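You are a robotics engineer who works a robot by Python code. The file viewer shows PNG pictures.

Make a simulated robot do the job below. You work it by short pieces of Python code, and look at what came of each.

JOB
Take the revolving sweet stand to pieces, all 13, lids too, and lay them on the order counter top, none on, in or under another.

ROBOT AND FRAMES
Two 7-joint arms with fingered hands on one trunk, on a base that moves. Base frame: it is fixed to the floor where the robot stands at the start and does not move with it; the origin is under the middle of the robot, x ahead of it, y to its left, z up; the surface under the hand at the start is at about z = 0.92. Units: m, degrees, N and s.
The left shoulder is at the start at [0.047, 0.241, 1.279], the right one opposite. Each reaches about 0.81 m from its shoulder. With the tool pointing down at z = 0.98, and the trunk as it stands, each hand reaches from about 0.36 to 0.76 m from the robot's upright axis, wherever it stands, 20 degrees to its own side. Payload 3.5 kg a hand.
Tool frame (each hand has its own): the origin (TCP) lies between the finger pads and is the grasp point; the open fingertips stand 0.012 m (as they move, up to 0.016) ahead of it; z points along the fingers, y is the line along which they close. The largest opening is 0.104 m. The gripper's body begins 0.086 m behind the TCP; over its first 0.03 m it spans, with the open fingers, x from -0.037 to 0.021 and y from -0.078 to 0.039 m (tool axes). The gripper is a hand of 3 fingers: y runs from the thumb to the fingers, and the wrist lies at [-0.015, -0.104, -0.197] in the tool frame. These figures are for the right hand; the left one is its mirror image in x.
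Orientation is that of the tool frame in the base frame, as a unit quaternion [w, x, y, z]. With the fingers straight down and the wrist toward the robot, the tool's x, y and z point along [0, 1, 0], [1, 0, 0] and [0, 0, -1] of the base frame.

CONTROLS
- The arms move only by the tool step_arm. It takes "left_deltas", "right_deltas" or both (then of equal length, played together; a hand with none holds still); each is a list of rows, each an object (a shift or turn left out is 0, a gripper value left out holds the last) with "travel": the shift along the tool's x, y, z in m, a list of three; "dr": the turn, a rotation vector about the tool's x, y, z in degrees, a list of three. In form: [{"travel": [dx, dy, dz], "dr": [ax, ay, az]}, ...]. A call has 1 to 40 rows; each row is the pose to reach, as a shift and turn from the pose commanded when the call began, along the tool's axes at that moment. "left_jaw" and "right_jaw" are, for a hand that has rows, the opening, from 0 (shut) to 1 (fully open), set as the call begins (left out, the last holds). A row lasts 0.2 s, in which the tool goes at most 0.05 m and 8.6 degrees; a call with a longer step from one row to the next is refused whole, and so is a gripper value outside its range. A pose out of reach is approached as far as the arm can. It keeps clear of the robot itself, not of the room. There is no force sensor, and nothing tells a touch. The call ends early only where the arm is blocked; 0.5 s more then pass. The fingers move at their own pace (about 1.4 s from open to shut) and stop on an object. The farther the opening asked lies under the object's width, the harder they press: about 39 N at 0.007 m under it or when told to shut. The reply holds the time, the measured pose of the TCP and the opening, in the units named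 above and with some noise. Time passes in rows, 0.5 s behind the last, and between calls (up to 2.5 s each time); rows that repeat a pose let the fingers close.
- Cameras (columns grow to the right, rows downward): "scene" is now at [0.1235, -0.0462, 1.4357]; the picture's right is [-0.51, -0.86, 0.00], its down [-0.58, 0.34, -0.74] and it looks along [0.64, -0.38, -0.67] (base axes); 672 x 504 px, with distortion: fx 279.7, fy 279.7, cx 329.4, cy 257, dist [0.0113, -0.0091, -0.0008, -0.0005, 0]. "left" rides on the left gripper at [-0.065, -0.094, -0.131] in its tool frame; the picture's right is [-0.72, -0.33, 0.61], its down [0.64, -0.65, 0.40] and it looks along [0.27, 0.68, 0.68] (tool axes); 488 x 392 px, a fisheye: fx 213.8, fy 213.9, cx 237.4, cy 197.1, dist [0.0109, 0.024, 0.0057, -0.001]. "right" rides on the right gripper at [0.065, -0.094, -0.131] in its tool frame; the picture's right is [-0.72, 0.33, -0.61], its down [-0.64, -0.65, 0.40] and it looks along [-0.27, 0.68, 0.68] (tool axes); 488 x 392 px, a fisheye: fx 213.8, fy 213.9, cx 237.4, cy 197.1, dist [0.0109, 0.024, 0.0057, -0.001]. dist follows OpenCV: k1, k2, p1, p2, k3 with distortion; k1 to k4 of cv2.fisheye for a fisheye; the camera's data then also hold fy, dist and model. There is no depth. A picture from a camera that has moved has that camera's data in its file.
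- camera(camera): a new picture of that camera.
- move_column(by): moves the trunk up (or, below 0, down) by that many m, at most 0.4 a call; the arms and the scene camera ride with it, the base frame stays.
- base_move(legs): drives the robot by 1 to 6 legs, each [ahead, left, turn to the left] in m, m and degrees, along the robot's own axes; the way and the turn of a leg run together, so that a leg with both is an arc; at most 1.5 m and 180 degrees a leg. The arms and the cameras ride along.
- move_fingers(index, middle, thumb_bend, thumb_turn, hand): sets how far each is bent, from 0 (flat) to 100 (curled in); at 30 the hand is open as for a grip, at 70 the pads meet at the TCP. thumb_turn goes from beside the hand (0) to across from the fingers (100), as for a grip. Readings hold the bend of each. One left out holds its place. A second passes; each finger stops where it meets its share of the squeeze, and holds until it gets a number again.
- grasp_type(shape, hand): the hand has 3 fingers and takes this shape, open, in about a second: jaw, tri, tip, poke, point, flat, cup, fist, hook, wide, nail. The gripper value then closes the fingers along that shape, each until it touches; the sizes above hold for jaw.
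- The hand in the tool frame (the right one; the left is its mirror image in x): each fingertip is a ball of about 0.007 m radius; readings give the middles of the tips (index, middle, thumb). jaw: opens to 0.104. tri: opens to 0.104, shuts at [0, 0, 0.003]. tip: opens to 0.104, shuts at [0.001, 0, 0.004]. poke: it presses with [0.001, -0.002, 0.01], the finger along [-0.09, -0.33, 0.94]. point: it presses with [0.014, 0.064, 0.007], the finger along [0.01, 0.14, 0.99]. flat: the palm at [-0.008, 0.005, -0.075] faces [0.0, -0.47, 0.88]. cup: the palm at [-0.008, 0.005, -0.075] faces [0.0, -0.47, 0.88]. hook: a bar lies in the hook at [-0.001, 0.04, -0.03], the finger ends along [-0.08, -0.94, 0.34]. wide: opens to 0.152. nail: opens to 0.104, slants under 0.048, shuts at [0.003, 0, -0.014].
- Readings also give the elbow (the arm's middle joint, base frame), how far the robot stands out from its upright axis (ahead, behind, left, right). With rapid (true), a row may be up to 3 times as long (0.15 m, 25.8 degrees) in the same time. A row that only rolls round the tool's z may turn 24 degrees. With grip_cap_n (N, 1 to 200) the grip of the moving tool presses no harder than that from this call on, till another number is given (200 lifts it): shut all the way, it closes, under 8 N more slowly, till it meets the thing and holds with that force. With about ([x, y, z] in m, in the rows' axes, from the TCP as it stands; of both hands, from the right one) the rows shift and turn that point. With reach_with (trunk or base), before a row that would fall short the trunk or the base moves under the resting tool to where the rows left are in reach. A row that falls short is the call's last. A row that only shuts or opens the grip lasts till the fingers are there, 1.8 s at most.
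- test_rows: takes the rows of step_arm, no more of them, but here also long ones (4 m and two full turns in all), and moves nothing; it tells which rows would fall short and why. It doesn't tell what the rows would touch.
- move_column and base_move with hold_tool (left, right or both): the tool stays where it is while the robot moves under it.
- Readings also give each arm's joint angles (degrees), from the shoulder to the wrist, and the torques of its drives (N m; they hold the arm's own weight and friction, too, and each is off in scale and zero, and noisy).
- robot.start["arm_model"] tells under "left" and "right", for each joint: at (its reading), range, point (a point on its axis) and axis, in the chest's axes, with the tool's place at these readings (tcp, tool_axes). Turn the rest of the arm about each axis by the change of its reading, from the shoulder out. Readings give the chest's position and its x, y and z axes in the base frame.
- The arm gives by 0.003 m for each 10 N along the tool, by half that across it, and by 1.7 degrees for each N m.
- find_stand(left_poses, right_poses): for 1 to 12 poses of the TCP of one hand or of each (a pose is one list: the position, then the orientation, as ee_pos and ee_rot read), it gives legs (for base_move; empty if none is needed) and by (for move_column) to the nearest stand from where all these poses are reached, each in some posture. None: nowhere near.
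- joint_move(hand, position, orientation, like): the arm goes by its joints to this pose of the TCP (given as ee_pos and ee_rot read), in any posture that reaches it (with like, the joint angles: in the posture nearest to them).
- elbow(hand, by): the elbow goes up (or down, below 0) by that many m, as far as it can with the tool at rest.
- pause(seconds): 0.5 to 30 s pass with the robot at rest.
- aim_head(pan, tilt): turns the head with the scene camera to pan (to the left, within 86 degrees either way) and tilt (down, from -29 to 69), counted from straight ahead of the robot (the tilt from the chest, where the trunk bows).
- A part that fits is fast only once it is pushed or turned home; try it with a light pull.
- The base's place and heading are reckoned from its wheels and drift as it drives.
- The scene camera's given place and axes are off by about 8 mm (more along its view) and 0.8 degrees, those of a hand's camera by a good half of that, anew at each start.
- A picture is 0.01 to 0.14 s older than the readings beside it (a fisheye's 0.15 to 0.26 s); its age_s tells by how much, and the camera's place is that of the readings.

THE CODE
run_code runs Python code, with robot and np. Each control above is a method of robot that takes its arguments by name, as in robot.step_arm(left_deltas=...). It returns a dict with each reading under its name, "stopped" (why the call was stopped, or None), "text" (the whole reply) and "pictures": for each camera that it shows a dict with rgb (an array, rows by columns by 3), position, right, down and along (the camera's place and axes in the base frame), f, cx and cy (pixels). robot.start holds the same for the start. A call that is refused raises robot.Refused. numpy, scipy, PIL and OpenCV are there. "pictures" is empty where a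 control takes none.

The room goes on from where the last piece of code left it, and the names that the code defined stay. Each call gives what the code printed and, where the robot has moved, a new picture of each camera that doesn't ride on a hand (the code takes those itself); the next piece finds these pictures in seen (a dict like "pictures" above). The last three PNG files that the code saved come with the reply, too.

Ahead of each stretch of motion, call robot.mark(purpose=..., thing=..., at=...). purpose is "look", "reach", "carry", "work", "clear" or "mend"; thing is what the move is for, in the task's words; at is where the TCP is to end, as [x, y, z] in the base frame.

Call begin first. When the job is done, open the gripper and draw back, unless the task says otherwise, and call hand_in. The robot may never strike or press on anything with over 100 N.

Request:
begin()

```text
The code runs in /workdir/runs/start0.
time: 0.0
left_ee_pos: [0.5139, -0.0435, 1.3647]
left_ee_rot: [-0.001, 0.708, 0.707, 0.0]
left_width: 0.1037
left_shape: jaw
left_bend: [30.0, 30.0, 30.0, 97.0]
left_fingertips: [[-0.006, 0.0584, 0.0029], [0.0107, 0.0592, 0.0047], [0.0003, -0.0592, 0.0015]]
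left_joint angles: [109.1, -11.4, -44.9, 59.7, 41.6, -115.2, 50.4]
left_joint torques: [15.73, 1.04, 2.84, 1.96, -0.3, 0.69, 0.01]
left_elbow: [0.3259, 0.1596, 1.3748]
right_ee_pos: [0.3997, -0.4104, 1.3861]
right_ee_rot: [0.0, 0.708, 0.706, 0.001]
right_width: 0.1038
right_shape: jaw
right_bend: [30.0, 30.0, 30.0, 97.0]
right_fingertips: [[0.0067, 0.0579, 0.0038], [-0.0112, 0.0589, 0.0036], [0.0003, -0.0586, 0.0016]]
right_joint angles: [12.6, 125.5, 20.9, 95.4, 120.1, -76.0, 17.0]
right_joint torques: [4.92, 8.5, 4.01, -3.24, -0.02, 0.57, 0.12]
right_elbow: [0.0477, -0.4813, 1.4663]
trunk travel left (down, up): [-0.375, 0.379]
robot x, y, heading: [0.0009, -0.0004, -0.2]
stands out: [0.589, 0.24, 0.303, 0.553]
chest position: [0.0272, -0.0002, 1.2808]
chest axes: [[0.9972, 0.0, -0.0753], [0.0, 1.0, 0.0], [0.0753, 0.0, 0.9972]]
head pan, tilt: [-30.5, 42.3]
at 0 s; pictures: scene
```

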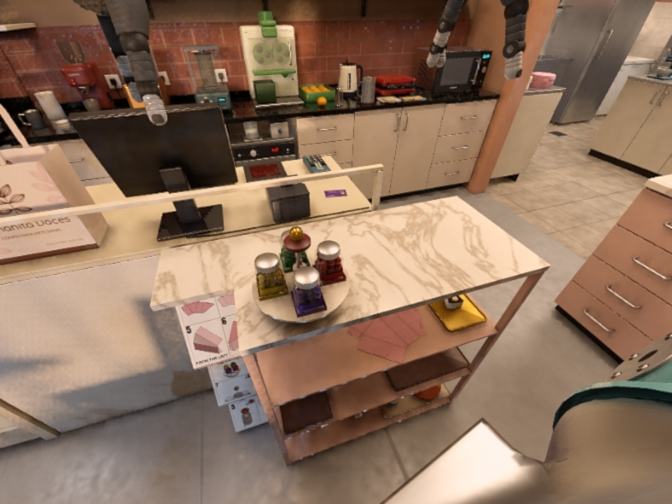

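```python
import numpy as np, cv2
from PIL import Image
print(robot.start.keys())
print({k:(v if k!='rgb' else v.shape) for k,v in robot.start['pictures']['scene'].items()})
def save(name, rgb, crop=None, scale=1):
    im=rgb
    if crop: 
        x0,y0,x1,y1=crop; im=im[y0:y1,x0:x1]
    if scale!=1: im=cv2.resize(im,None,fx=scale,fy=scale,interpolation=cv2.INTER_CUBIC)
    Image.fromarray(im).save(name)
s0=robot.camera(camera='scene')['pictures']['scene']
save('a.png',s0['rgb'],(220,200,380,340),7)
l=robot.camera(camera='left')['pictures']['left']
r=robot.camera(camera='right')['pictures']['right']
save('l.png',l['rgb'],None,2);save('r.png',r['rgb'],None,2)
print(robot.start['arm_model'])
print(robot.start['text'])
```

```text
dict_keys(['stopped', 'text', 'time', 'left_ee_pos', 'left_ee_rot', 'left_width', 'left_shape', 'left_bend', 'left_fingertips', 'left_joint angles', 'left_joint torques', 'left_elbow', 'right_ee_pos', 'right_ee_rot', 'right_width', 'right_shape', 'right_bend', 'right_fingertips', 'right_joint angles', 'right_joint torques', 'right_elbow', 'trunk travel left (down, up)', 'robot x, y, heading', 'stands out', 'chest position', 'chest axes', 'head pan, tilt', 'pictures', 'arm_model'])
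{'position': array([ 0.1235, -0.0462,  1.4357]), 'right': array([-0.507 , -0.8619,  0.    ]), 'down': array([-0.5799,  0.3411, -0.7398]), 'along': array([ 0.6377, -0.3751, -0.6728]), 'f': 279.7, 'cx': 329.4, 'cy': 257.0, 'fy': 279.7, 'dist': array([ 0.0113, -0.0091, -0.0008, -0.0005,  0.    ]), 'model': 'radial', 'age_s': 0.125, 'rgb': (504, 672, 3)}
{'left': {'at': [109.13, -11.4, -44.94, 59.74, 41.63, -115.17, 50.43], 'range': [[-66.0, 170.0], [-23.0, 147.0], [-147.0, 147.0], [2.0, 144.0], [-164.0, 164.0], [-115.0, 115.0], [-172.0, 172.0]], 'point': [[0.02, 0.1735, 0.0], [0.02, 0.2405, 0.0], [0.1038, 0.2226, 0.0291], [0.2889, 0.161, 0.1148], [0.3307, 0.104, 0.1761], [0.3595, -0.0281, 0.3087], [0.3958, -0.0281, 0.2673]], 'axis': [[0.0, -1.0, 0.0], [-0.3278, 0.0, 0.9447], [-0.9261, 0.1976, -0.3213], [0.0994, -0.6939, -0.7132], [-0.1524, 0.6977, -0.7], [-0.5789, -0.6371, -0.5089], [-0.6602, -0.0001, 0.7511]], 'slides': [False, False, False, False, False, False, False], 'tcp': [0.4785, -0.0432, 0.1198], 'tool_axes': [[-0.0001, 1.0, 0.0], [0.9972, 0.0001, 0.0752], [0.0752, 0.0, -0.9972]]}, 'right': {'at': [12.57, 125.47, 20.95, 95.39, 120.11, -76.0, 16.99], 'range': [[-66.0, 170.0], [-23.0, 147.0], [-147.0, 147.0], [2.0, 144.0], [-164.0, 164.0], [-115.0, 115.0], [-172.0, 172.0]], 'point': [[0.02, -0.1735, 0.0], [0.02, -0.2405, 0.0], [0.0086, -0.3142, 0.0512], [0.0063, -0.4802, 0.1848], [0.0812, -0.4777, 0.2408], [0.2433, -0.4242, 0.3226], [0.2797, -0.4242, 0.2814]], 'axis': [[0.0, -1.0, 0.0], [-0.976, 0.0, -0.2176], [-0.1263, -0.8145, 0.5663], [-0.5145, 0.5419, 0.6646], [0.8563, 0.283, 0.4321], [0.2182, -0.9564, 0.1939], [0.6614, -0.0012, -0.75]], 'slides': [False, False, False, False, False, False, False], 'tcp': [0.3626, -0.4093, 0.134], 'tool_axes': [[0.001, 1.0, -0.0007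], [0.997, -0.0009, 0.0768], [0.0768, -0.0008, -0.997]]}}
time: 0.0
left_ee_pos: [0.5139, -0.0435, 1.3647]
left_ee_rot: [-0.001, 0.708, 0.707, 0.0]
left_width: 0.1037
left_shape: jaw
left_bend: [30.0, 30.0, 30.0, 97.0]
left_fingertips: [[-0.006, 0.0584, 0.0029], [0.0107, 0.0592, 0.0047], [0.0003, -0.0592, 0.0015]]
left_joint angles: [109.1, -11.4, -44.9, 59.7, 41.6, -115.2, 50.4]
left_joint torques: [15.73, 1.04, 2.84, 1.96, -0.3, 0.69, 0.01]
left_elbow: [0.3259, 0.1596, 1.3748]
right_ee_pos: [0.3997, -0.4104, 1.3861]
right_ee_rot: [0.0, 0.708, 0.706, 0.001]
right_width: 0.1038
right_shape: jaw
right_bend: [30.0, 30.0, 30.0, 97.0]
right_fingertips: [[0.0067, 0.0579, 0.0038], [-0.0112, 0.0589, 0.0036], [0.0003, -0.0586, 0.0016]]
right_joint angles: [12.6, 125.5, 20.9, 95.4, 120.1, -76.0, 17.0]
right_joint torques: [4.92, 8.5, 4.01, -3.24, -0.02, 0.57, 0.12]
right_elbow: [0.0477, -0.4813, 1.4663]
trunk travel left (down, up): [-0.375, 0.379]
robot x, y, heading: [0.0009, -0.0004, -0.2]
stands out: [0.589, 0.24, 0.303, 0.553]
chest position: [0.0272, -0.0002, 1.2808]
chest axes: [[0.9972, 0.0, -0.0753], [0.0, 1.0, 0.0], [0.0753, 0.0, 0.9972]]
head pan, tilt: [-30.5, 42.3]
at 0 s; pictures: a.png, l.png, r.png
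```

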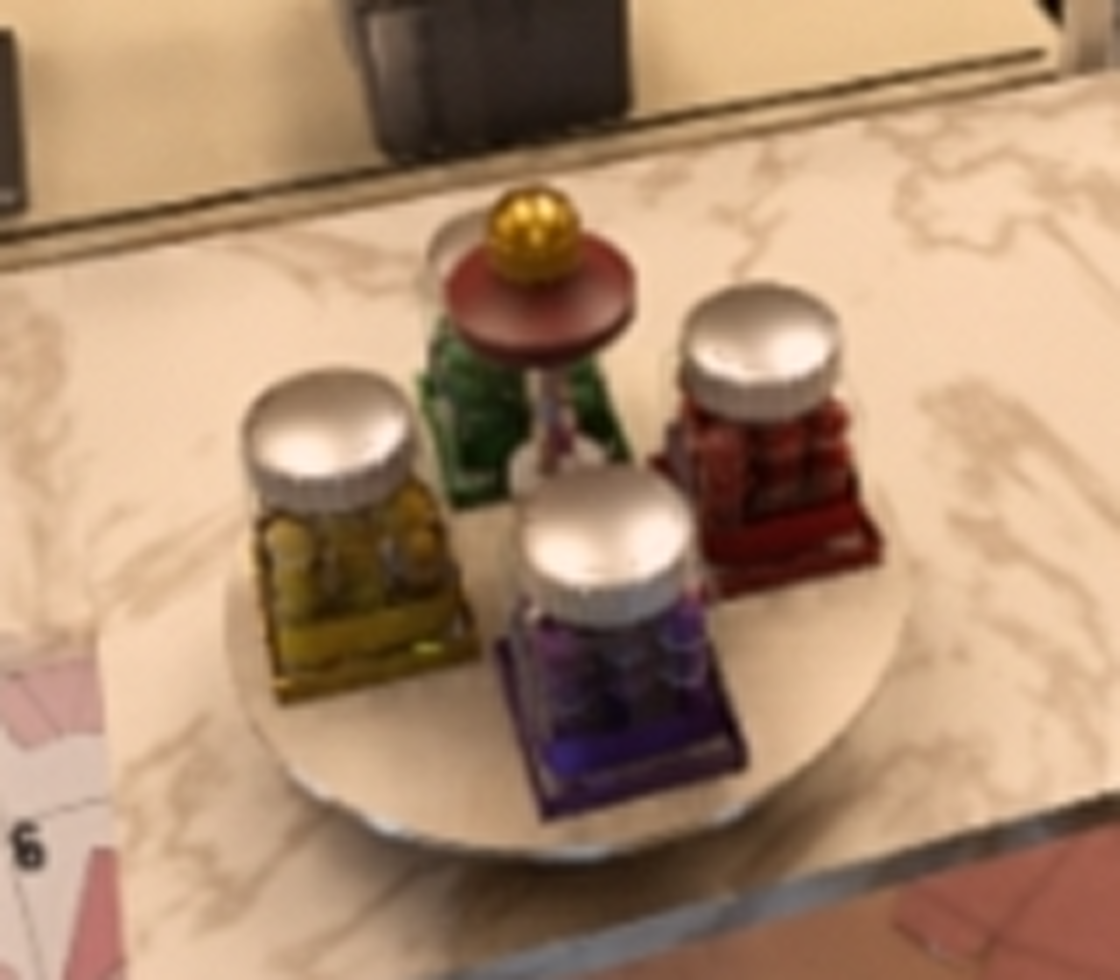

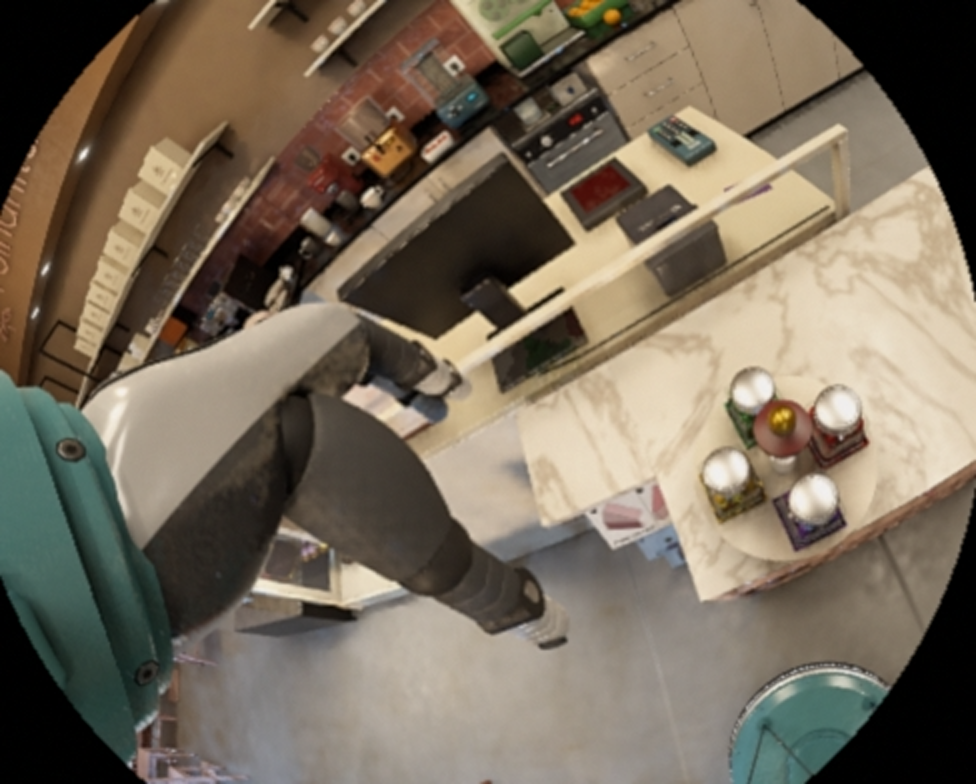

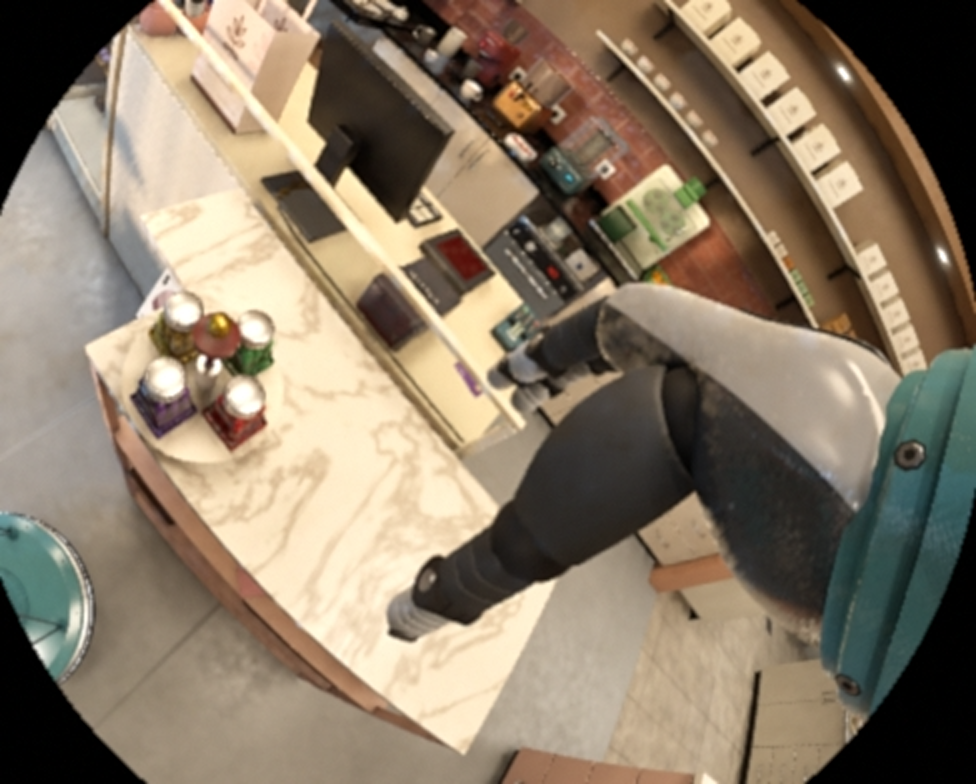

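```python
save('a.png',s0['rgb'],(160,280,300,440),6)
save('l.png',l['rgb'],(330,165,460,305),7)
save('r.png',r['rgb'],(35,125,165,255),7)
for p in (l,r): print({k:(v if k!='rgb' else v.shape) for k,v in p.items()})
```

```text
{'position': array([ 0.4197, -0.1075,  1.4961]), 'right': array([-0.3267, -0.7193, -0.613 ]), 'down': array([-0.6529,  0.6408, -0.4039]), 'along': array([ 0.6833,  0.2683, -0.679 ]), 'f': 213.8, 'cx': 237.4, 'cy': 197.1, 'fy': 213.9, 'dist': array([ 0.0109,  0.024 ,  0.0057, -0.001 ]), 'model': 'fisheye', 'age_s': 0.228, 'rgb': (392, 488, 3)}
{'position': array([ 0.3065, -0.3455,  1.5187]), 'right': array([ 0.3237, -0.7188,  0.6154]), 'down': array([-0.6526, -0.6404, -0.4049]), 'along': array([ 0.6851, -0.2705, -0.6763]), 'f': 213.8, 'cx': 237.4, 'cy': 197.1, 'fy': 213.9, 'dist': array([ 0.0109,  0.024 ,  0.0057, -0.001 ]), 'model': 'fisheye', 'age_s': 0.227, 'rgb': (392, 488, 3)}
at 0 s; pictures: a.png, l.png, r.png
```

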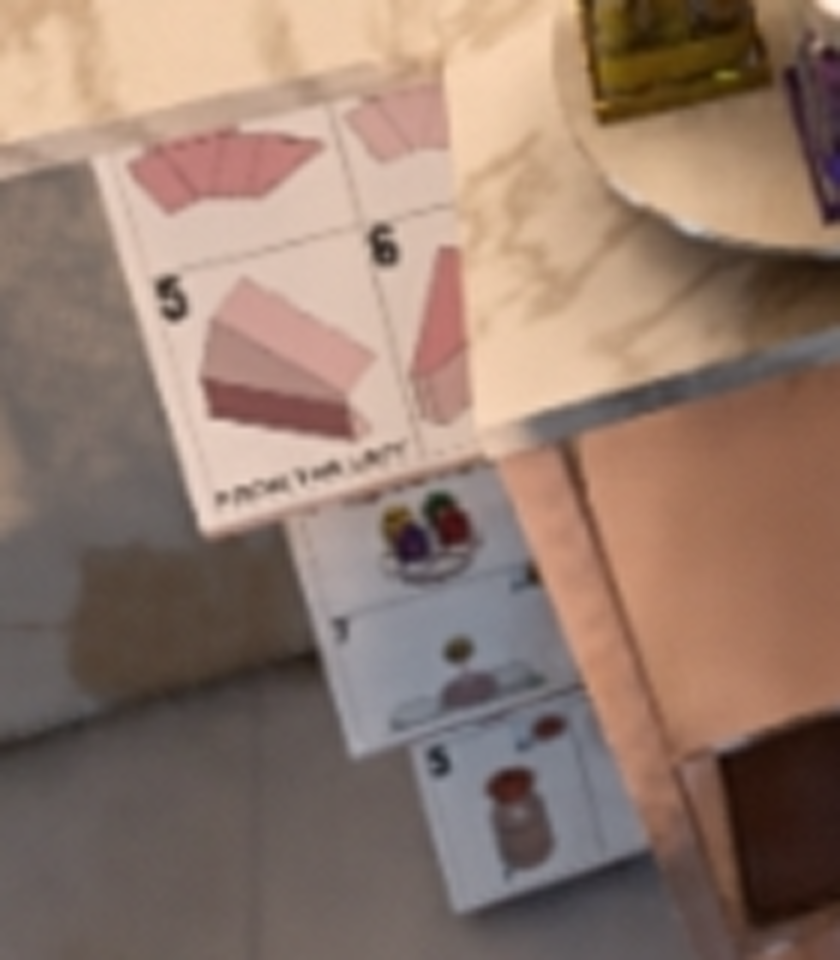

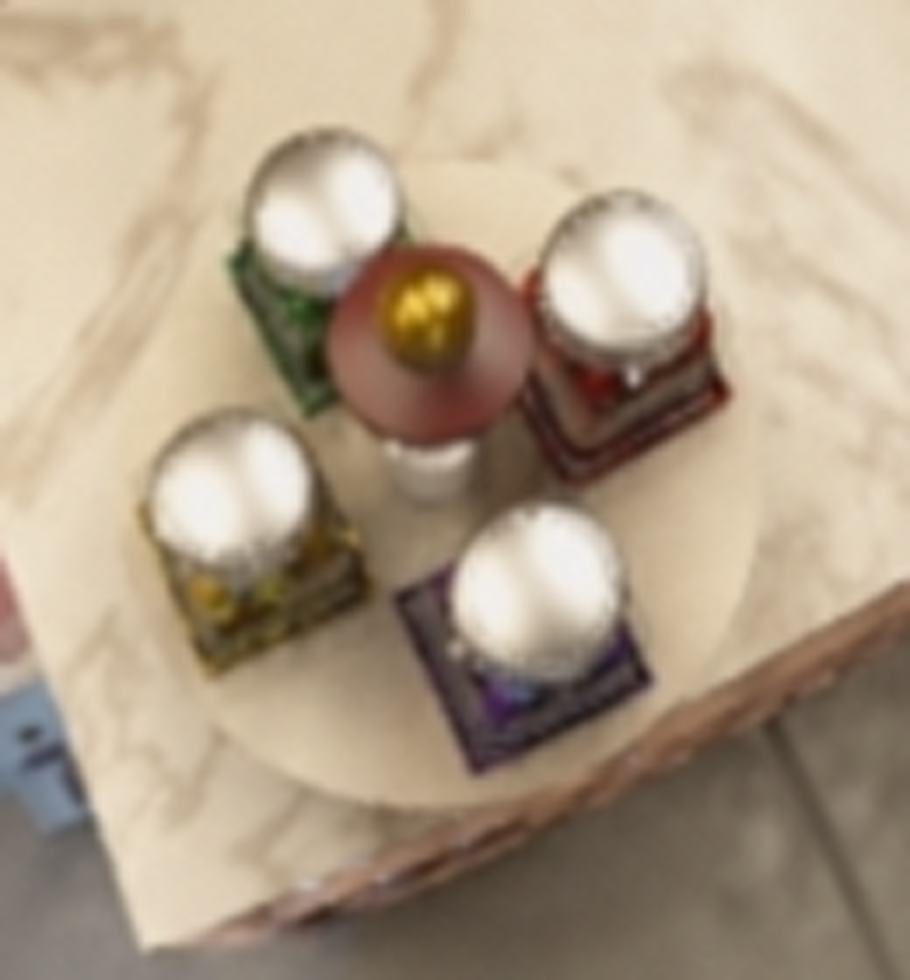

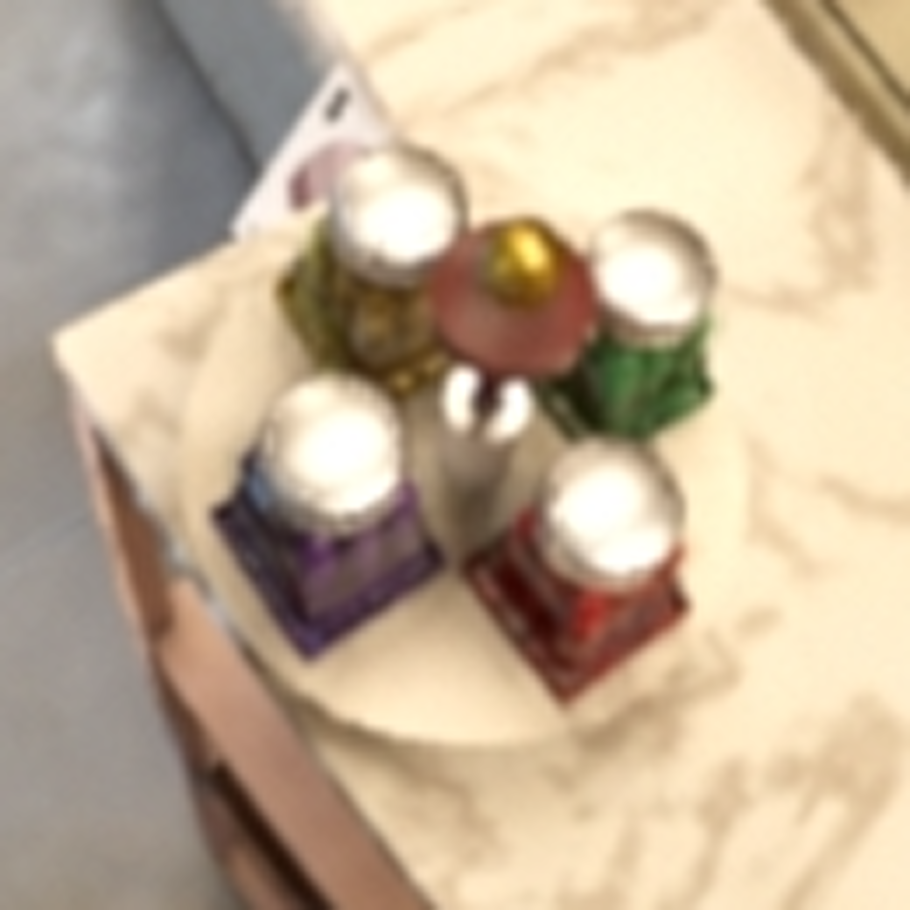

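```python
from scipy.spatial.transform import Rotation as Rot
def camR(p): 
    R=np.array([p['right'],p['down'],p['along']]).T
    return R
def K(p): return np.array([[p['f'],0,p['cx']],[0,p.get('fy',p['f']),p['cy']],[0,0,1.]])
def ray(p,u,v):
    if p['model']=='fisheye':
        x=(u-p['cx'])/p['f']; y=(v-p['cy'])/p['fy']; td=np.hypot(x,y); k=p['dist']; t=td
        for i in range(30):
            f=t*(1+k[0]*t**2+k[1]*t**4+k[2]*t**6+k[3]*t**8)-td
            df=1+3*k[0]*t**2+5*k[1]*t**4+7*k[2]*t**6+9*k[3]*t**8
            t-=f/df
        d=np.array([np.sin(t)*x/max(td,1e-9),np.sin(t)*y/max(td,1e-9),np.cos(t)])
    else:
        q=cv2.undistortPoints(np.array([[[u,v]]],float),K(p),np.array(p['dist']))[0,0]
        d=np.array([q[0],q[1],1.])
    d=camR(p)@d
    return d/np.linalg.norm(d)
def proj(p,X):
    X=np.atleast_2d(np.array(X,float)); c=(X-p['position'])@camR(p)
    k=p['dist']
    if p['model']=='fisheye':
        rr=np.hypot(c[:,0],c[:,1]); t=np.arctan2(rr,c[:,2]); td=t*(1+k[0]*t**2+k[1]*t**4+k[2]*t**6+k[3]*t**8)
        x=td*c[:,0]/np.maximum(rr,1e-9); y=td*c[:,1]/np.maximum(rr,1e-9)
    else:
        x0=c[:,0]/c[:,2]; y0=c[:,1]/c[:,2]; r2=x0**2+y0**2; f=1+k[0]*r2+k[1]*r2**2+k[4]*r2**3
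        x=x0*f+2*k[2]*x0*y0+k[3]*(r2+2*x0**2); y=y0*f+k[2]*(r2+2*y0**2)+2*k[3]*x0*y0
    return np.stack([x*p['f']+p['cx'],y*p['fy']+p['cy']],1)
def onz(p,u,v,z):
    d=ray(p,u,v); return p['position']+d*(z-p['position'][2])/d[2]
def tri(obs):
    A=np.zeros((3,3));b=np.zeros(3)
    for p,u,v in obs:
        d=ray(p,u,v);M=np.eye(3)-np.outer(d,d);A+=M;b+=M@p['position']
    X=np.linalg.solve(A,b)
    return X.round(4),[ (proj(p,X)[0]-[u,v]).round(1).tolist() for p,u,v in obs]
def uc(x,y,crop,sc): return (crop[0]+(x+.5)/sc-.5, crop[1]+(y+.5)/sc-.5)
S=lambda x,y:(s0,)+uc(x,y,(220,200),7)
L=lambda x,y:(l,)+uc(x,y,(330,165),7)
R_=lambda x,y:(r,)+uc(x,y,(35,125),7)
pts={'ball':[S(534,232),L(428,315),R_(522,262)],
'canopy':[S(540,290),L(430,342),R_(512,298)],
'ylid':[S(329,425),L(230,488),R_(398,208)],
'plid':[S(608,527),L(538,585),R_(332,445)],
'rlid':[S(760,335),L(622,270),R_(612,508)],
'glid':[L(324,200),R_(650,272)],
'p_fl':[S(546,819),L(478,773),R_(213,515)],
'p_fr':[S(746,768),L(654,682),R_(311,660)],
'r_fr':[S(884,556),L(732,396),R_(567,702)],
'y_fl':[S(282,701),L(213,675),R_(278,290)],
'corner':[(s0,239.5,351),L(143,948),R_(53,345)],
}
for k,v in pts.items(): print(k,tri(v))
for k,(u,v) in {'FL':(239.5,351),'FR':(549,266),'BR':(457,196),'BL':(161,250),'L1':(150,306),'L2':(234,289)}.items():
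    print(k,onz(s0,u,v,0.92).round(3))
print(tri([(s0,549,266),(r,465/2,752/2)]), tri([(s0,150,306),(l,543/2,526/2),(r,141/2,218/2)]))
save('a.png',s0['rgb'],(130,150,570,400),3)
```

```text
ball (array([ 0.537 , -0.2081,  1.1035]), [[-2.3, -0.9], [0.2, -2.6], [-2.0, 2.4]])
canopy (array([ 0.5369, -0.2082,  1.0826]), [[-2.1, -0.8], [0.2, -2.4], [-1.8, 2.2]])
ylid (array([ 0.552 , -0.1434,  1.0478]), [[-2.6, -0.7], [0.8, -2.1], [-1.4, 1.8]])
plid (array([ 0.4711, -0.1936,  1.0505]), [[-2.7, -0.6], [0.8, -2.3], [-1.6, 2.0]])
rlid (array([ 0.523 , -0.2742,  1.0464]), [[-1.5, -0.4], [-0.0, -2.4], [-1.7, 1.8]])
glid (array([ 0.604 , -0.2221,  1.0486]), [[-0.6, -2.1], [-1.7, 0.8]])
p_fl (array([ 0.4465, -0.1561,  0.9735]), [[-2.8, -0.9], [0.5, -2.4], [-1.9, 2.3]])
p_fr (array([ 0.4338, -0.2172,  0.9695]), [[-1.6, -0.5], [-0.0, -2.6], [-2.1, 1.8]])
r_fr (array([ 0.4845, -0.2982,  0.9704]), [[-1.5, -0.5], [-0.3, -2.6], [-2.1, 2.1]])
y_fl (array([ 0.5272, -0.1062,  0.9726]), [[-2.9, -1.1], [0.5, -2.4], [-2.0, 2.3]])
corner (array([ 0.4683, -0.0317,  0.9154]), [[-3.1, 0.2], [1.8, -2.2], [-1.3, 0.7]])
FL [ 0.463 -0.037  0.92 ]
FR [ 0.288 -0.815  0.92 ]
BR [ 0.66  -0.894  0.92 ]
BL [0.877 0.059 0.92 ]
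L1 [0.676 0.105 0.92 ]
L2 [ 0.63  -0.075  0.92 ]
(array([ 0.2956, -0.8667,  0.8875]), [[1.4, 0.1], [-0.3, -0.9]]) (array([0.6956, 0.1149, 0.9065]), [[-3.0, -0.4], [1.2, -2.2], [-1.6, 0.9]])
at 0 s; pictures: a.png
```

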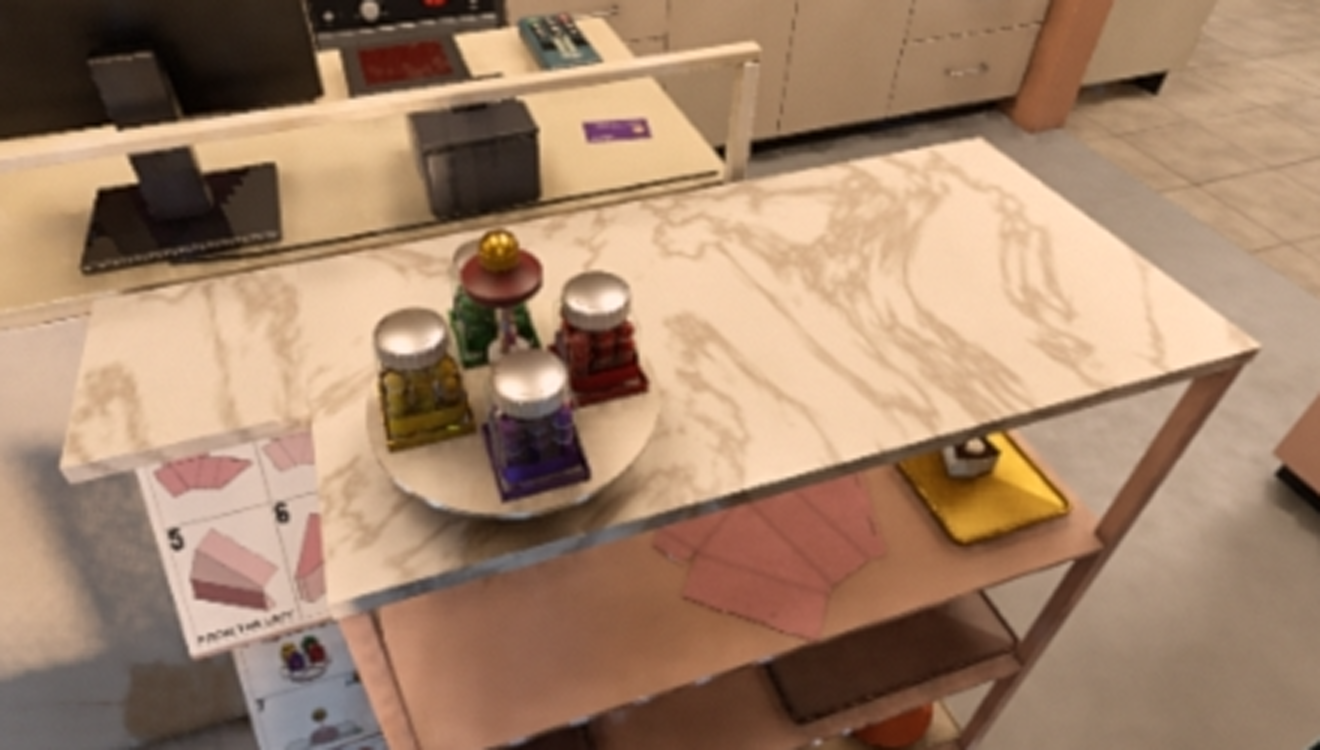

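```python
from scipy.optimize import least_squares
AM=robot.start['arm_model']
def fk_chest(hand,q,full=False):
    m=AM[hand]; R=np.eye(3); t=np.zeros(3); axs=[];pts=[]
    for i in range(7):
        a=np.array(m['axis'][i]);a=a/np.linalg.norm(a);p=np.array(m['point'][i])
        axs.append(R@a);pts.append(R@p+t)
        th=np.radians(q[i]-m['at'][i]);Kx=np.array([[0,-a[2],a[1]],[a[2],0,-a[0]],[-a[1],a[0],0]])
        Ri=np.eye(3)+np.sin(th)*Kx+(1-np.cos(th))*Kx@Kx
        t=R@(p-Ri@p)+t; R=R@Ri
    P=R@np.array(m['tcp'])+t; T=R@np.array(m['tool_axes']).T
    return (P,T,np.array(axs),np.array(pts)) if full else (P,T)
def ik(hand,P,T,q0,margin=3,it=80):
    rg=np.array(AM[hand]['range']);lo=rg[:,0]+margin;hi=rg[:,1]-margin;q=np.clip(np.array(q0,float),lo,hi)
    for k in range(it):
        p,t,a,pt=fk_chest(hand,q,True)
        e=np.r_[P-p,0.3*Rot.from_matrix(T@t.T).as_rotvec()]
        if np.linalg.norm(e)<3e-4: return q,True
        J=np.vstack([np.cross(a,p-pt).T,0.3*a.T])
        for rep in range(3):
            dq=J.T@np.linalg.solve(J@J.T+4e-4*np.eye(6),e)
            bad=((q<=lo+1e-6)&(dq<0))|((q>=hi-1e-6)&(dq>0))
            if not bad.any(): break
            J[:,bad]=0
        dq=np.degrees(dq); dq*=min(1,15/max(1e-9,abs(dq).max()))
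        q=np.clip(q+dq,lo,hi)
    return q,False
def Rdown(yaw,tilt=0):
    # tool y horizontal at heading yaw; tilt>0 leans the fingers forward (z toward +y heading)
    R0=np.array([[0,1,0],[1,0,0],[0,0,-1.]]).T
    return Rot.from_euler('z',yaw,degrees=True).as_matrix()@Rot.from_euler('y',-tilt,degrees=True).as_matrix()@R0
CP=np.array(robot.start['chest position']);CA=np.array(robot.start['chest axes']).T
def rng_yaw(hand,P,dz=0):
    Pc=CA.T@(np.array(P)-CP-[0,0,dz]); sg=1 if hand=='right' else -1
    y0=45*sg
    q,ok=ik(hand,Pc,CA.T@Rdown(y0),[20,50,0,90,sg*60,-20,0] )
    if not ok: return None
    out=[]
    for d in (-10,10):
        qq=q.copy();y=y0
        while abs(y-y0)<250:
            q2,ok=ik(hand,Pc,CA.T@Rdown(y+d),qq)
            if not ok: break
            qq=q2;y+=d
        out.append(y)
    return out,q.round()
for dz in (0,0.1,0.2):
  for P in ([0.45,0,1.04],[0.45,-0.1,1.04],[0.45,0.1,1.04],[0.55,0,1.04],[0.55,-0.2,1.04],[0.66,-0.2,0.95],[0.45,-0.5,0.95]):
    print(dz,P,rng_yaw('right',P,dz))
```

```text
0 [0.45, 0, 1.04] ([-105, 195], array([ 50.,  14., -47., 111.,  39., -91.,  18.]))
0 [0.45, -0.1, 1.04] ([-115, 225], array([ 48.,  32., -40., 118.,  51., -86.,  13.]))
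0 [0.45, 0.1, 1.04] ([-5, 145], array([ 52.,  -4., -50.,  97.,  28., -91.,  19.]))
0 [0.55, 0, 1.04] ([-35, 115], array([ 60.,   9., -46.,  84.,  44., -80.,   5.]))
0 [0.55, -0.2, 1.04] ([-135, 125], array([ 56.,  38., -40.,  92.,  66., -76., -10.]))
0 [0.66, -0.2, 0.95] ([-55, 55], array([ 68.,  18., -46.,  38.,  71., -60., -41.]))
0 [0.45, -0.5, 0.95] ([-185, 95], array([ 25.,  68., -20.,  73., 101., -66., -61.]))
0.1 [0.45, 0, 1.04] ([-45, 175], array([ 37.,  13., -47., 105.,  29., -79.,  10.]))
0.1 [0.45, -0.1, 1.04] ([-55, 225], array([ 34.,  30., -41., 112.,  42., -74.,   5.]))
0.1 [0.45, 0.1, 1.04] ([-35, 135], array([ 39.,  -3., -50.,  91.,  19., -78.,  12.]))
0.1 [0.55, 0, 1.04] ([-65, 105], array([ 50.,   8., -46.,  78.,  38., -69.,  -1.]))
0.1 [0.55, -0.2, 1.04] ([-115, 115], array([ 47.,  37., -42.,  86.,  62., -64., -16.]))
0.1 [0.66, -0.2, 0.95] None
0.1 [0.45, -0.5, 0.95] ([-155, 75], array([ 26.,  57., -23.,  58.,  99., -62., -75.]))
0.2 [0.45, 0, 1.04] ([-85, 135], array([ 28.,  11., -45.,  92.,  23., -64.,   1.]))
0.2 [0.45, -0.1, 1.04] ([-85, 175], array([ 25.,  26., -42.,  99.,  36., -60.,  -4.]))
0.2 [0.45, 0.1, 1.04] ([-25, 115], array([ 31.,  -6., -48.,  77.,  13., -62.,   4.]))
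0.2 [0.55, 0, 1.04] ([-45, 85], array([ 44.,   4., -46.,  63.,  36., -54., -10.]))
0.2 [0.55, -0.2, 1.04] ([-95, 85], array([ 42.,  31., -46.,  72.,  62., -51., -26.]))
0.2 [0.66, -0.2, 0.95] None
0.2 [0.45, -0.5, 0.95] None
at 0 s; pictures: none, as the robot has not moved
```

```python
robot.mark(purpose='reach',thing='revolving sweet stand',at=[0.537,-0.208,1.15])
o=robot.base_move(legs=[[0.08,-0.092,-12.5]])
print(o['text'])
o=robot.aim_head(pan=-8,tilt=45)
print(o['text'])
s1=robot.camera(camera='scene')['pictures']['scene']
l1=robot.camera(camera='left')['pictures']['left']
r1=robot.camera(camera='right')['pictures']['right']
def around(name,p,X,half,sc):
    u,v=proj(p,X)[0];x0=int(max(0,u-half));y0=int(max(0,v-half))
    save(name,p['rgb'],(x0,y0,x0+2*half,y0+2*half),sc);print(name,'crop',(x0,y0),'scale',sc);return (x0,y0)
C=[0.537,-0.208,1.02]
cs=around('a.png',s1,C,75,7);cl=around('l.png',l1,C,70,7);cr=around('r.png',r1,C,70,7)
```

```text
time: 1.6
left_ee_pos: [0.5625, -0.2546, 1.3637]
left_ee_rot: [-0.001, 0.78, 0.626, 0.0]
left_width: 0.1037
left_shape: jaw
left_bend: [30.0, 30.0, 30.0, 97.0]
left_fingertips: [[-0.006, 0.0584, 0.0029], [0.0107, 0.0592, 0.0047], [0.0003, -0.0592, 0.0015]]
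left_joint angles: [109.1, -11.4, -44.9, 59.7, 41.6, -115.2, 50.4]
left_joint torques: [16.89, 1.21, 2.49, 1.45, -0.32, 0.7, 0.01]
left_elbow: [0.4206, -0.0162, 1.3702]
right_ee_pos: [0.3698, -0.5881, 1.386]
right_ee_rot: [0.0, 0.78, 0.625, 0.0]
right_width: 0.1038
right_shape: jaw
right_bend: [30.0, 30.0, 30.0, 97.0]
right_fingertips: [[0.0067, 0.0579, 0.0038], [-0.0112, 0.0589, 0.0036], [0.0003, -0.0586, 0.0016]]
right_joint angles: [12.6, 125.5, 20.9, 95.4, 120.1, -76.0, 17.0]
right_joint torques: [4.6, 8.21, 4.38, -3.25, 0.01, 0.53, 0.09]
right_elbow: [0.0117, -0.5795, 1.4647]
trunk travel left (down, up): [-0.375, 0.379]
robot x, y, heading: [0.0674, -0.0994, -12.3]
stands out: [0.59, 0.24, 0.301, 0.554]
chest position: [0.0968, -0.1071, 1.281]
chest axes: [[0.9733, -0.2168, -0.0759], [0.2175, 0.9761, 0.001], [0.0739, -0.0175, 0.9971]]
head pan, tilt: [-30.5, 42.3]
time: 2.9
left_ee_pos: [0.5609, -0.2542, 1.3654]
left_ee_rot: [0.0, 0.78, 0.625, -0.001]
left_width: 0.1037
left_shape: jaw
left_bend: [30.0, 30.0, 30.0, 97.0]
left_fingertips: [[-0.006, 0.0584, 0.0029], [0.0107, 0.0592, 0.0047], [0.0003, -0.0592, 0.0015]]
left_joint angles: [109.1, -11.4, -44.9, 59.7, 41.6, -115.2, 50.4]
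left_joint torques: [15.75, 1.31, 2.68, 1.81, -0.31, 0.75, 0.02]
left_elbow: [0.4218, -0.0149, 1.3747]
right_ee_pos: [0.3708, -0.5873, 1.3876]
right_ee_rot: [0.0, 0.78, 0.625, 0.0]
right_width: 0.1038
right_shape: jaw
right_bend: [30.0, 30.0, 30.0, 97.0]
right_fingertips: [[0.0067, 0.0579, 0.0038], [-0.0112, 0.0589, 0.0036], [0.0003, -0.0586, 0.0016]]
right_joint angles: [12.6, 125.5, 21.0, 95.4, 120.1, -76.0, 17.0]
right_joint torques: [4.98, 8.2, 3.92, -3.21, -0.02, 0.53, 0.1]
right_elbow: [0.0117, -0.5795, 1.4647]
trunk travel left (down, up): [-0.375, 0.379]
robot x, y, heading: [0.0676, -0.0997, -12.3]
stands out: [0.589, 0.24, 0.303, 0.553]
chest position: [0.0966, -0.1058, 1.2813]
chest axes: [[0.9732, -0.2171, -0.0753], [0.2177, 0.976, 0.0], [0.0735, -0.0164, 0.9972]]
head pan, tilt: [-8.0, 45.0]
a.png crop (224, 207) scale 7
l.png crop (259, 230) scale 7
r.png crop (0, 74) scale 7
at 3 s; pictures: scene, a.png, l.png, r.png
```

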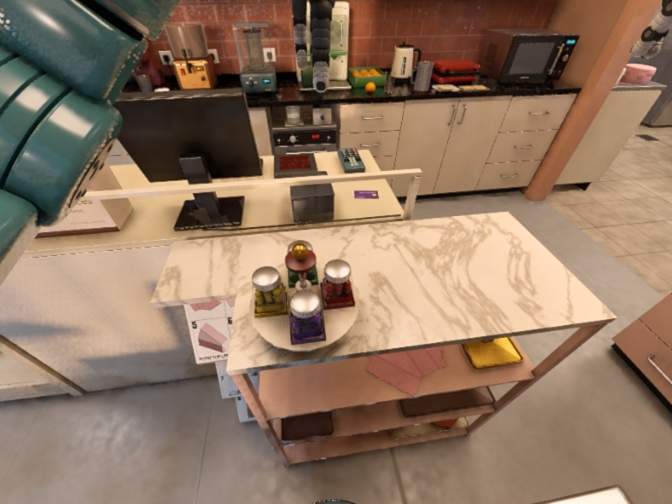

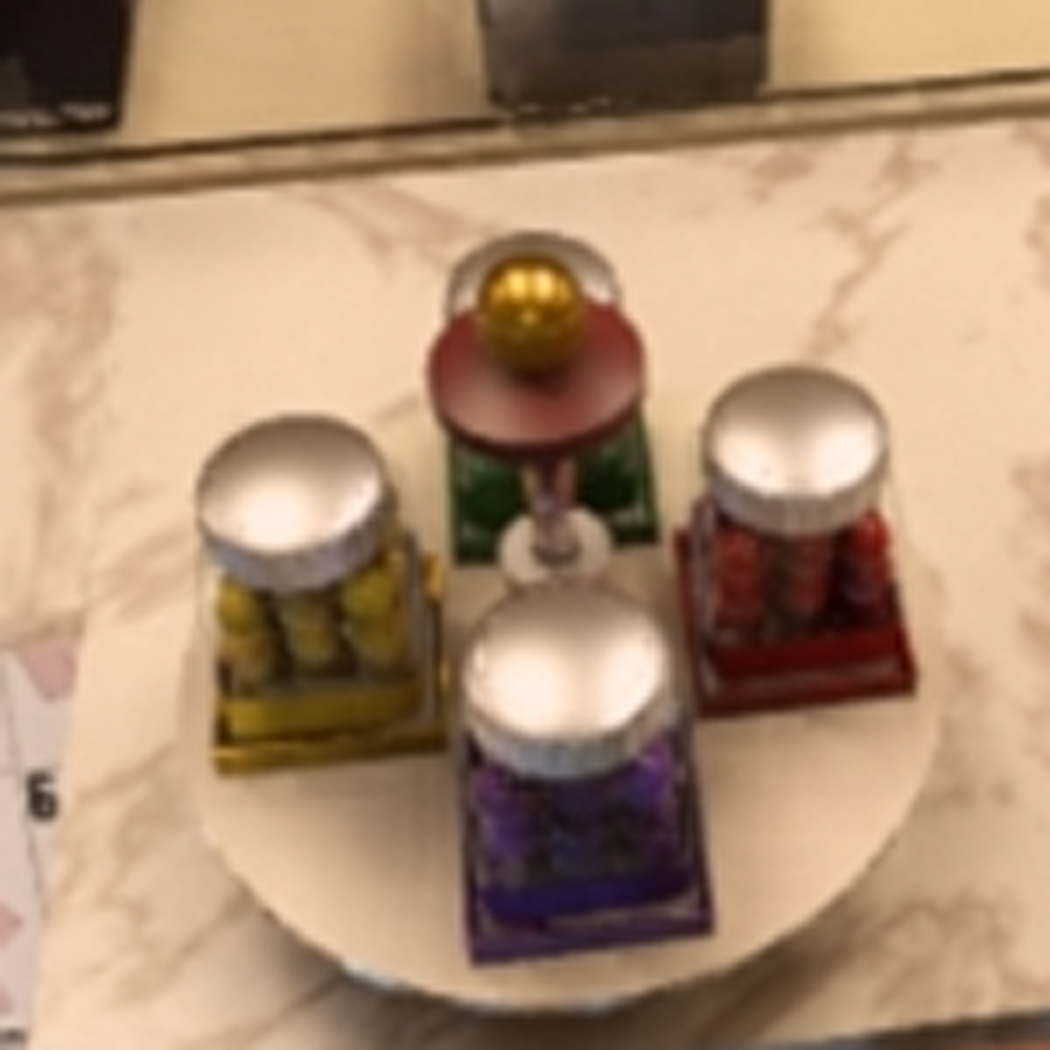

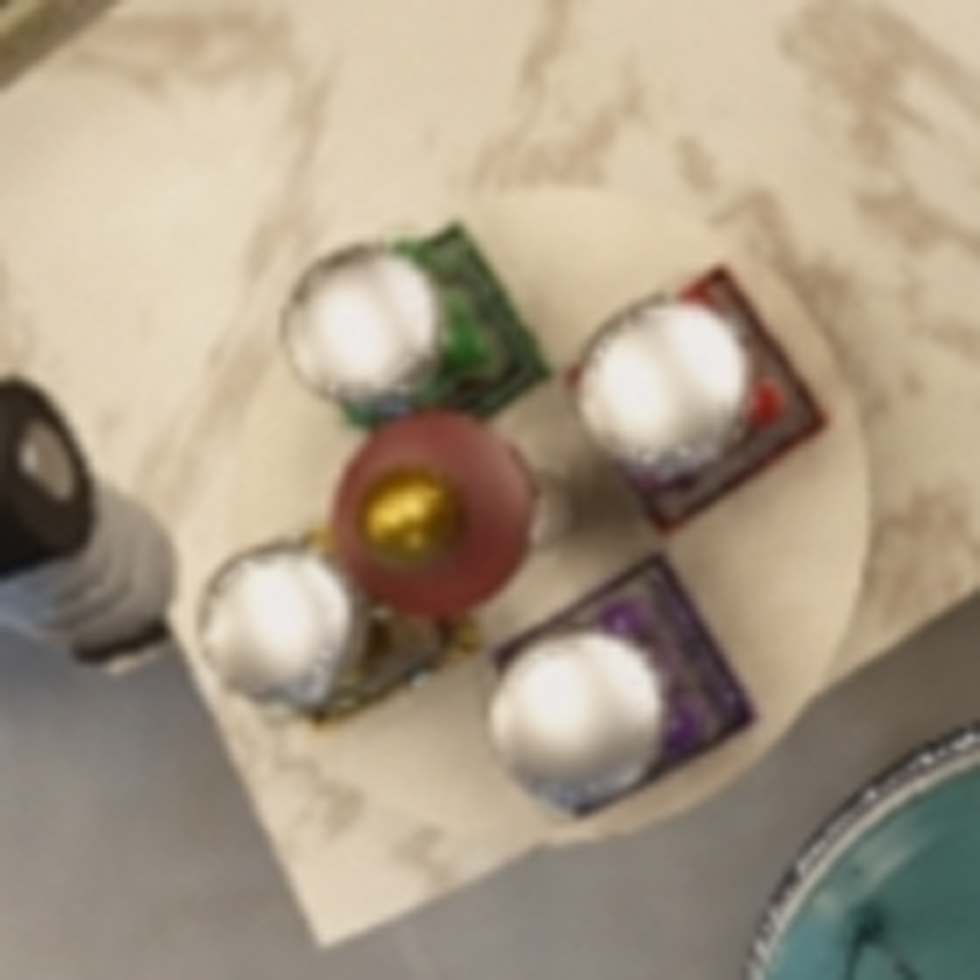

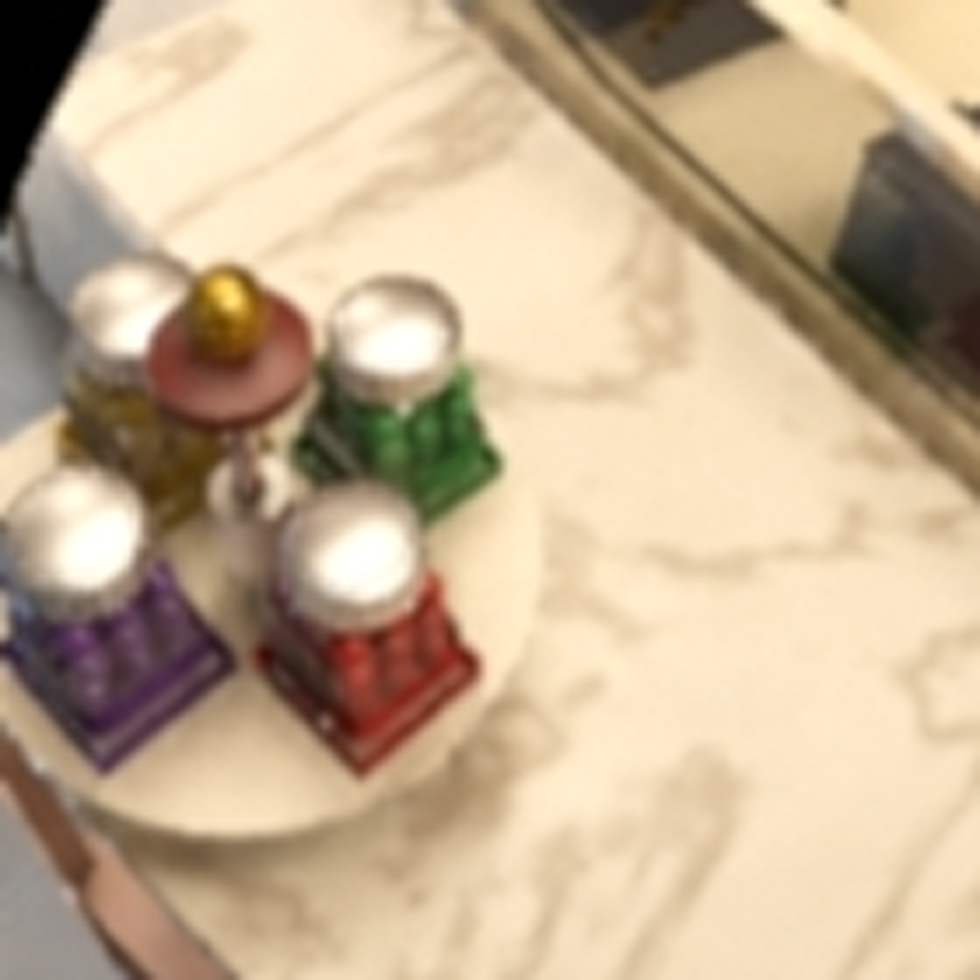

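```python
OBS=[] # (name, cam, epoch, pic, u, v)
def add(name,cam,ep,p,u,v,w=1.0): OBS.append((name,cam,ep,p,u,v,w))
for k,v in pts.items():
    for p,u,vv in v:
        cam='scene' if p is s0 else 'left' if p is l else 'right'
        add(k,cam,0,p,u,vv)
def addc(cam,p,crop,sc,d,ep=1,w=1.0):
    for k,(x,y) in d.items(): add(k,cam,ep,p,*uc(x,y,crop,sc),w)
addc('scene',s1,cs,7,{'ball':(531,303),'canopy':(537,368),'ylid':(294,484),'plid':(568,664),'rlid':(795,430),'p_fl':(472,964),'p_fr':(714,931),'r_fr':(916,692),'y_fl':(217,772),'hub':(555,550),'r_fl':(697,718),'y_fr':(452,750)})
addc('left',l1,cl,7,{'ball':(408,517),'canopy':(432,512),'ylid':(277,622),'plid':(575,712),'rlid':(663,381),'glid':(361,322),'p_fr':(757,716),'r_fr':(829,422),'corner':(322,946),'r_fl':(665,533),'r_br':(724,263),'g_br':(458,222),'g_fr':(552,373),'p_br':(660,552)})
addc('right',r1,cr,7,{'ball':(226,303),'canopy':(231,350),'plid':(75,530),'rlid':(351,543),'glid':(394,328),'p_fr':(106,772),'r_fr':(363,777),'hub':(250,488),'r_fl':(256,657),'r_br':(482,668),'g_br':(503,464),'p_br':(237,662)})
add('corner','scene',1,s1,226.5,370.5)
addc('right',r,(35,125),7,{'hub':(487,402),'r_fl':(464,570),'r_br':(691,606),'g_br':(716,390),'p_br':(446,562)},0)
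addc('left',l,(330,165),7,{'r_fl':(575,487),'y_fr':(372,594)},0)
addc('scene',s0,(220,200),7,{'y_fr':(480,654)},0)
add('FR','scene',0,s0,549,266);add('FR','right',0,r,465/2,752/2);add('FR','scene',1,s1,616,318)
CAL={c:np.zeros(6) for c in ('scene','left','right')}
def fix(p,cam,cal=None,base=None):
    c=(cal or CAL)[cam];R=camR(p);q=dict(p)
    R2=R@Rot.from_rotvec(np.radians(c[3:])).as_matrix();pos=p['position']+R@c[:3]
    if base is not None:
        Rz=Rot.from_euler('z',base[2],degrees=True).as_matrix();R2=Rz@R2;pos=Rz@pos+[base[0],base[1],0]
    q['position']=pos;q['right'],q['down'],q['along']=R2.T
    return q
PT={}
def bundle(verbose=True):
    global CAL,PT
    names=sorted({o[0] for o in OBS});names=[n for n in names if sum(o[0]==n for o in OBS)>1]
    X0=[PT.get(n,tri([(o[3],o[4],o[5]) for o in OBS if o[0]==n])[0]) for n in names]
    use=[o for o in OBS if o[0] in names]
    def res(x):
        cal={c:x[6*i:6*i+6] for i,c in enumerate(('scene','left','right'))};b=x[18:21];P=x[21:].reshape(-1,3);out=[];cache={}
        for n,cam,ep,p,u,v,w in use:
            if id(p) not in cache: cache[id(p)]=fix(p,cam,cal,b if ep==0 else None)
            out+=list((proj(cache[id(p)],P[names.index(n)])[0]-[u,v])/0.6*w)
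        out+=list(cal['scene']/[.005,.005,.008,.5,.5,.5])+list(cal['left']/[.003,.003,.004,.3,.3,.3])+list(cal['right']/[.003,.003,.004,.3,.3,.3])+list(b/[.004,.004,.4])
        return np.array(out)
    x=least_squares(res,np.r_[CAL['scene'],CAL['left'],CAL['right'],np.zeros(3),np.ravel(X0)],loss='soft_l1',x_scale='jac')
    CAL={c:x.x[6*i:6*i+6] for i,c in enumerate(('scene','left','right'))}
    PT={n:x.x[21+3*i:24+3*i] for i,n in enumerate(names)}
    cov=np.linalg.inv(x.jac.T@x.jac);sd=np.sqrt(np.diag(cov))
    if verbose:
        for c in CAL: print(c,CAL[c].round(4))
        print('base',x.x[18:21].round(4),'rms',np.sqrt(np.mean(x.fun[:2*len(use)]**2))*.6)
        for i,n in enumerate(names): print(n,PT[n].round(4),sd[21+3*i:24+3*i].round(4))
bundle()
```

```text
scene [-4.200e-03  7.000e-04 -8.900e-03  9.694e-01  9.580e-02  2.118e-01]
left [-0.0006 -0.0032 -0.0015  0.588  -0.0125 -0.4873]
right [-3.100e-03  1.000e-04  3.200e-03 -3.780e-02 -3.400e-02 -1.253e-01]
base [ 0.0018  0.0007 -0.18  ] rms 0.34471191220268693
FR [ 0.2942 -0.8439  0.9139] [0.004  0.013  0.0125]
ball [ 0.5387 -0.2107  1.113 ] [0.0043 0.0025 0.0052]
canopy [ 0.539  -0.2109  1.0916] [0.0043 0.0025 0.0054]
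corner [ 0.4732 -0.0356  0.9232] [0.0042 0.0029 0.0079]
g_br [ 0.6269 -0.2637  0.9847] [0.0063 0.0032 0.0087]
glid [ 0.6041 -0.2265  1.0565] [0.0052 0.0028 0.0062]
hub [ 0.5387 -0.2111  1.0215] [0.0048 0.0027 0.0065]
p_br [ 0.4971 -0.2339  0.9836] [0.0043 0.0029 0.008 ]
p_fl [ 0.4511 -0.1593  0.9782] [0.0038 0.0025 0.0069]
p_fr [ 0.4375 -0.2196  0.9782] [0.0036 0.0025 0.0067]
plid [ 0.4746 -0.1964  1.0573] [0.0037 0.0024 0.0057]
r_br [ 0.546  -0.3138  0.9873] [0.005  0.0031 0.0081]
r_fl [ 0.5007 -0.2391  0.9811] [0.0043 0.0027 0.0071]
r_fr [ 0.4868 -0.2997  0.9805] [0.0041 0.0029 0.0067]
rlid [ 0.5241 -0.2758  1.0583] [0.0043 0.0028 0.0058]
y_fl [ 0.5312 -0.1093  0.979 ] [0.0047 0.0026 0.0071]
y_fr [ 0.5179 -0.1696  0.9767] [0.005  0.0028 0.0078]
ylid [ 0.5546 -0.1468  1.0567] [0.0046 0.0025 0.0059]
at 3 s; pictures: none, as the robot has not moved
```

```python
H0=-12.5
def q2R(q): return Rot.from_quat([q[1],q[2],q[3],q[0]]).as_matrix()
def R2q(R): x=Rot.from_matrix(R).as_quat(); return [float(x[3]),float(x[0]),float(x[1]),float(x[2])]
LAST=o
CMD={h:(np.array(o[h+'_ee_pos']),q2R(o[h+'_ee_rot'])) for h in ('left','right')}
def RD(yaw,tilt=0): return Rdown(yaw+H0,tilt)
def yawof(R): return (np.degrees(np.arctan2(R[1,1],R[0,1]))-H0+180)%360-180
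YAW={'left':0.,'right':0.}
def torows(h,poses):
    P0,R0=CMD[h]
    return [{'travel':[float(x) for x in R0.T@(P-P0)],'dr':[float(x) for x in Rot.from_matrix(R0.T@R).as_rotvec(degrees=True)]} for P,R in poses]
def yawrows(h,P,ys): return torows(h,[(np.array(P),RD(y)) for y in ys])
for h,P,ys in [('left',PT['ball']+[0,0,0.0],[-60,-120,-150,-170,-120,-60,0,40,70,100]),('right',PT['plid']-[0,0,.01],[0,-60,-90,-60,0,60,120,150,170,190])]:
    t=robot.test_rows(**{h+'_deltas':yawrows(h,P,ys)})
    print(t['text']);print(t.keys())
```

```text
left hand would fall short: row 4 (row 4: joint 6 at its end (1 is at the shoulder); short by 0.002 m and 8.0 degrees; another posture of the arm reaches the last pose; with reach_with the robot looks for a place from which the rows are in reach)
left fingertips at the last pose, as now bent (base frame): [[0.548, -0.152, 1.109], [0.531, -0.15, 1.108], [0.537, -0.269, 1.11]]
dict_keys(['stopped', 'text', 'left hand would fall short', 'left fingertips at the last pose, as now bent (base frame)', 'pictures'])
right hand would fall short: row 1, 2, 3, 4, 5, 6, 7, 8, 9, 10 (row 1: joint 1, 2 at its end (1 is at the shoulder); short by 0.112 m and 0.0 degrees; another posture of the arm reaches the last pose; with reach_with the robot looks for a place from which the rows are in reach)
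right fingertips at the last pose, as now bent (base frame): [[0.416, -0.199, 1.043], [0.416, -0.182, 1.042], [0.533, -0.198, 1.044]]
dict_keys(['stopped', 'text', 'right hand would fall short', 'right fingertips at the last pose, as now bent (base frame)', 'pictures'])
at 3 s; pictures: scene
```

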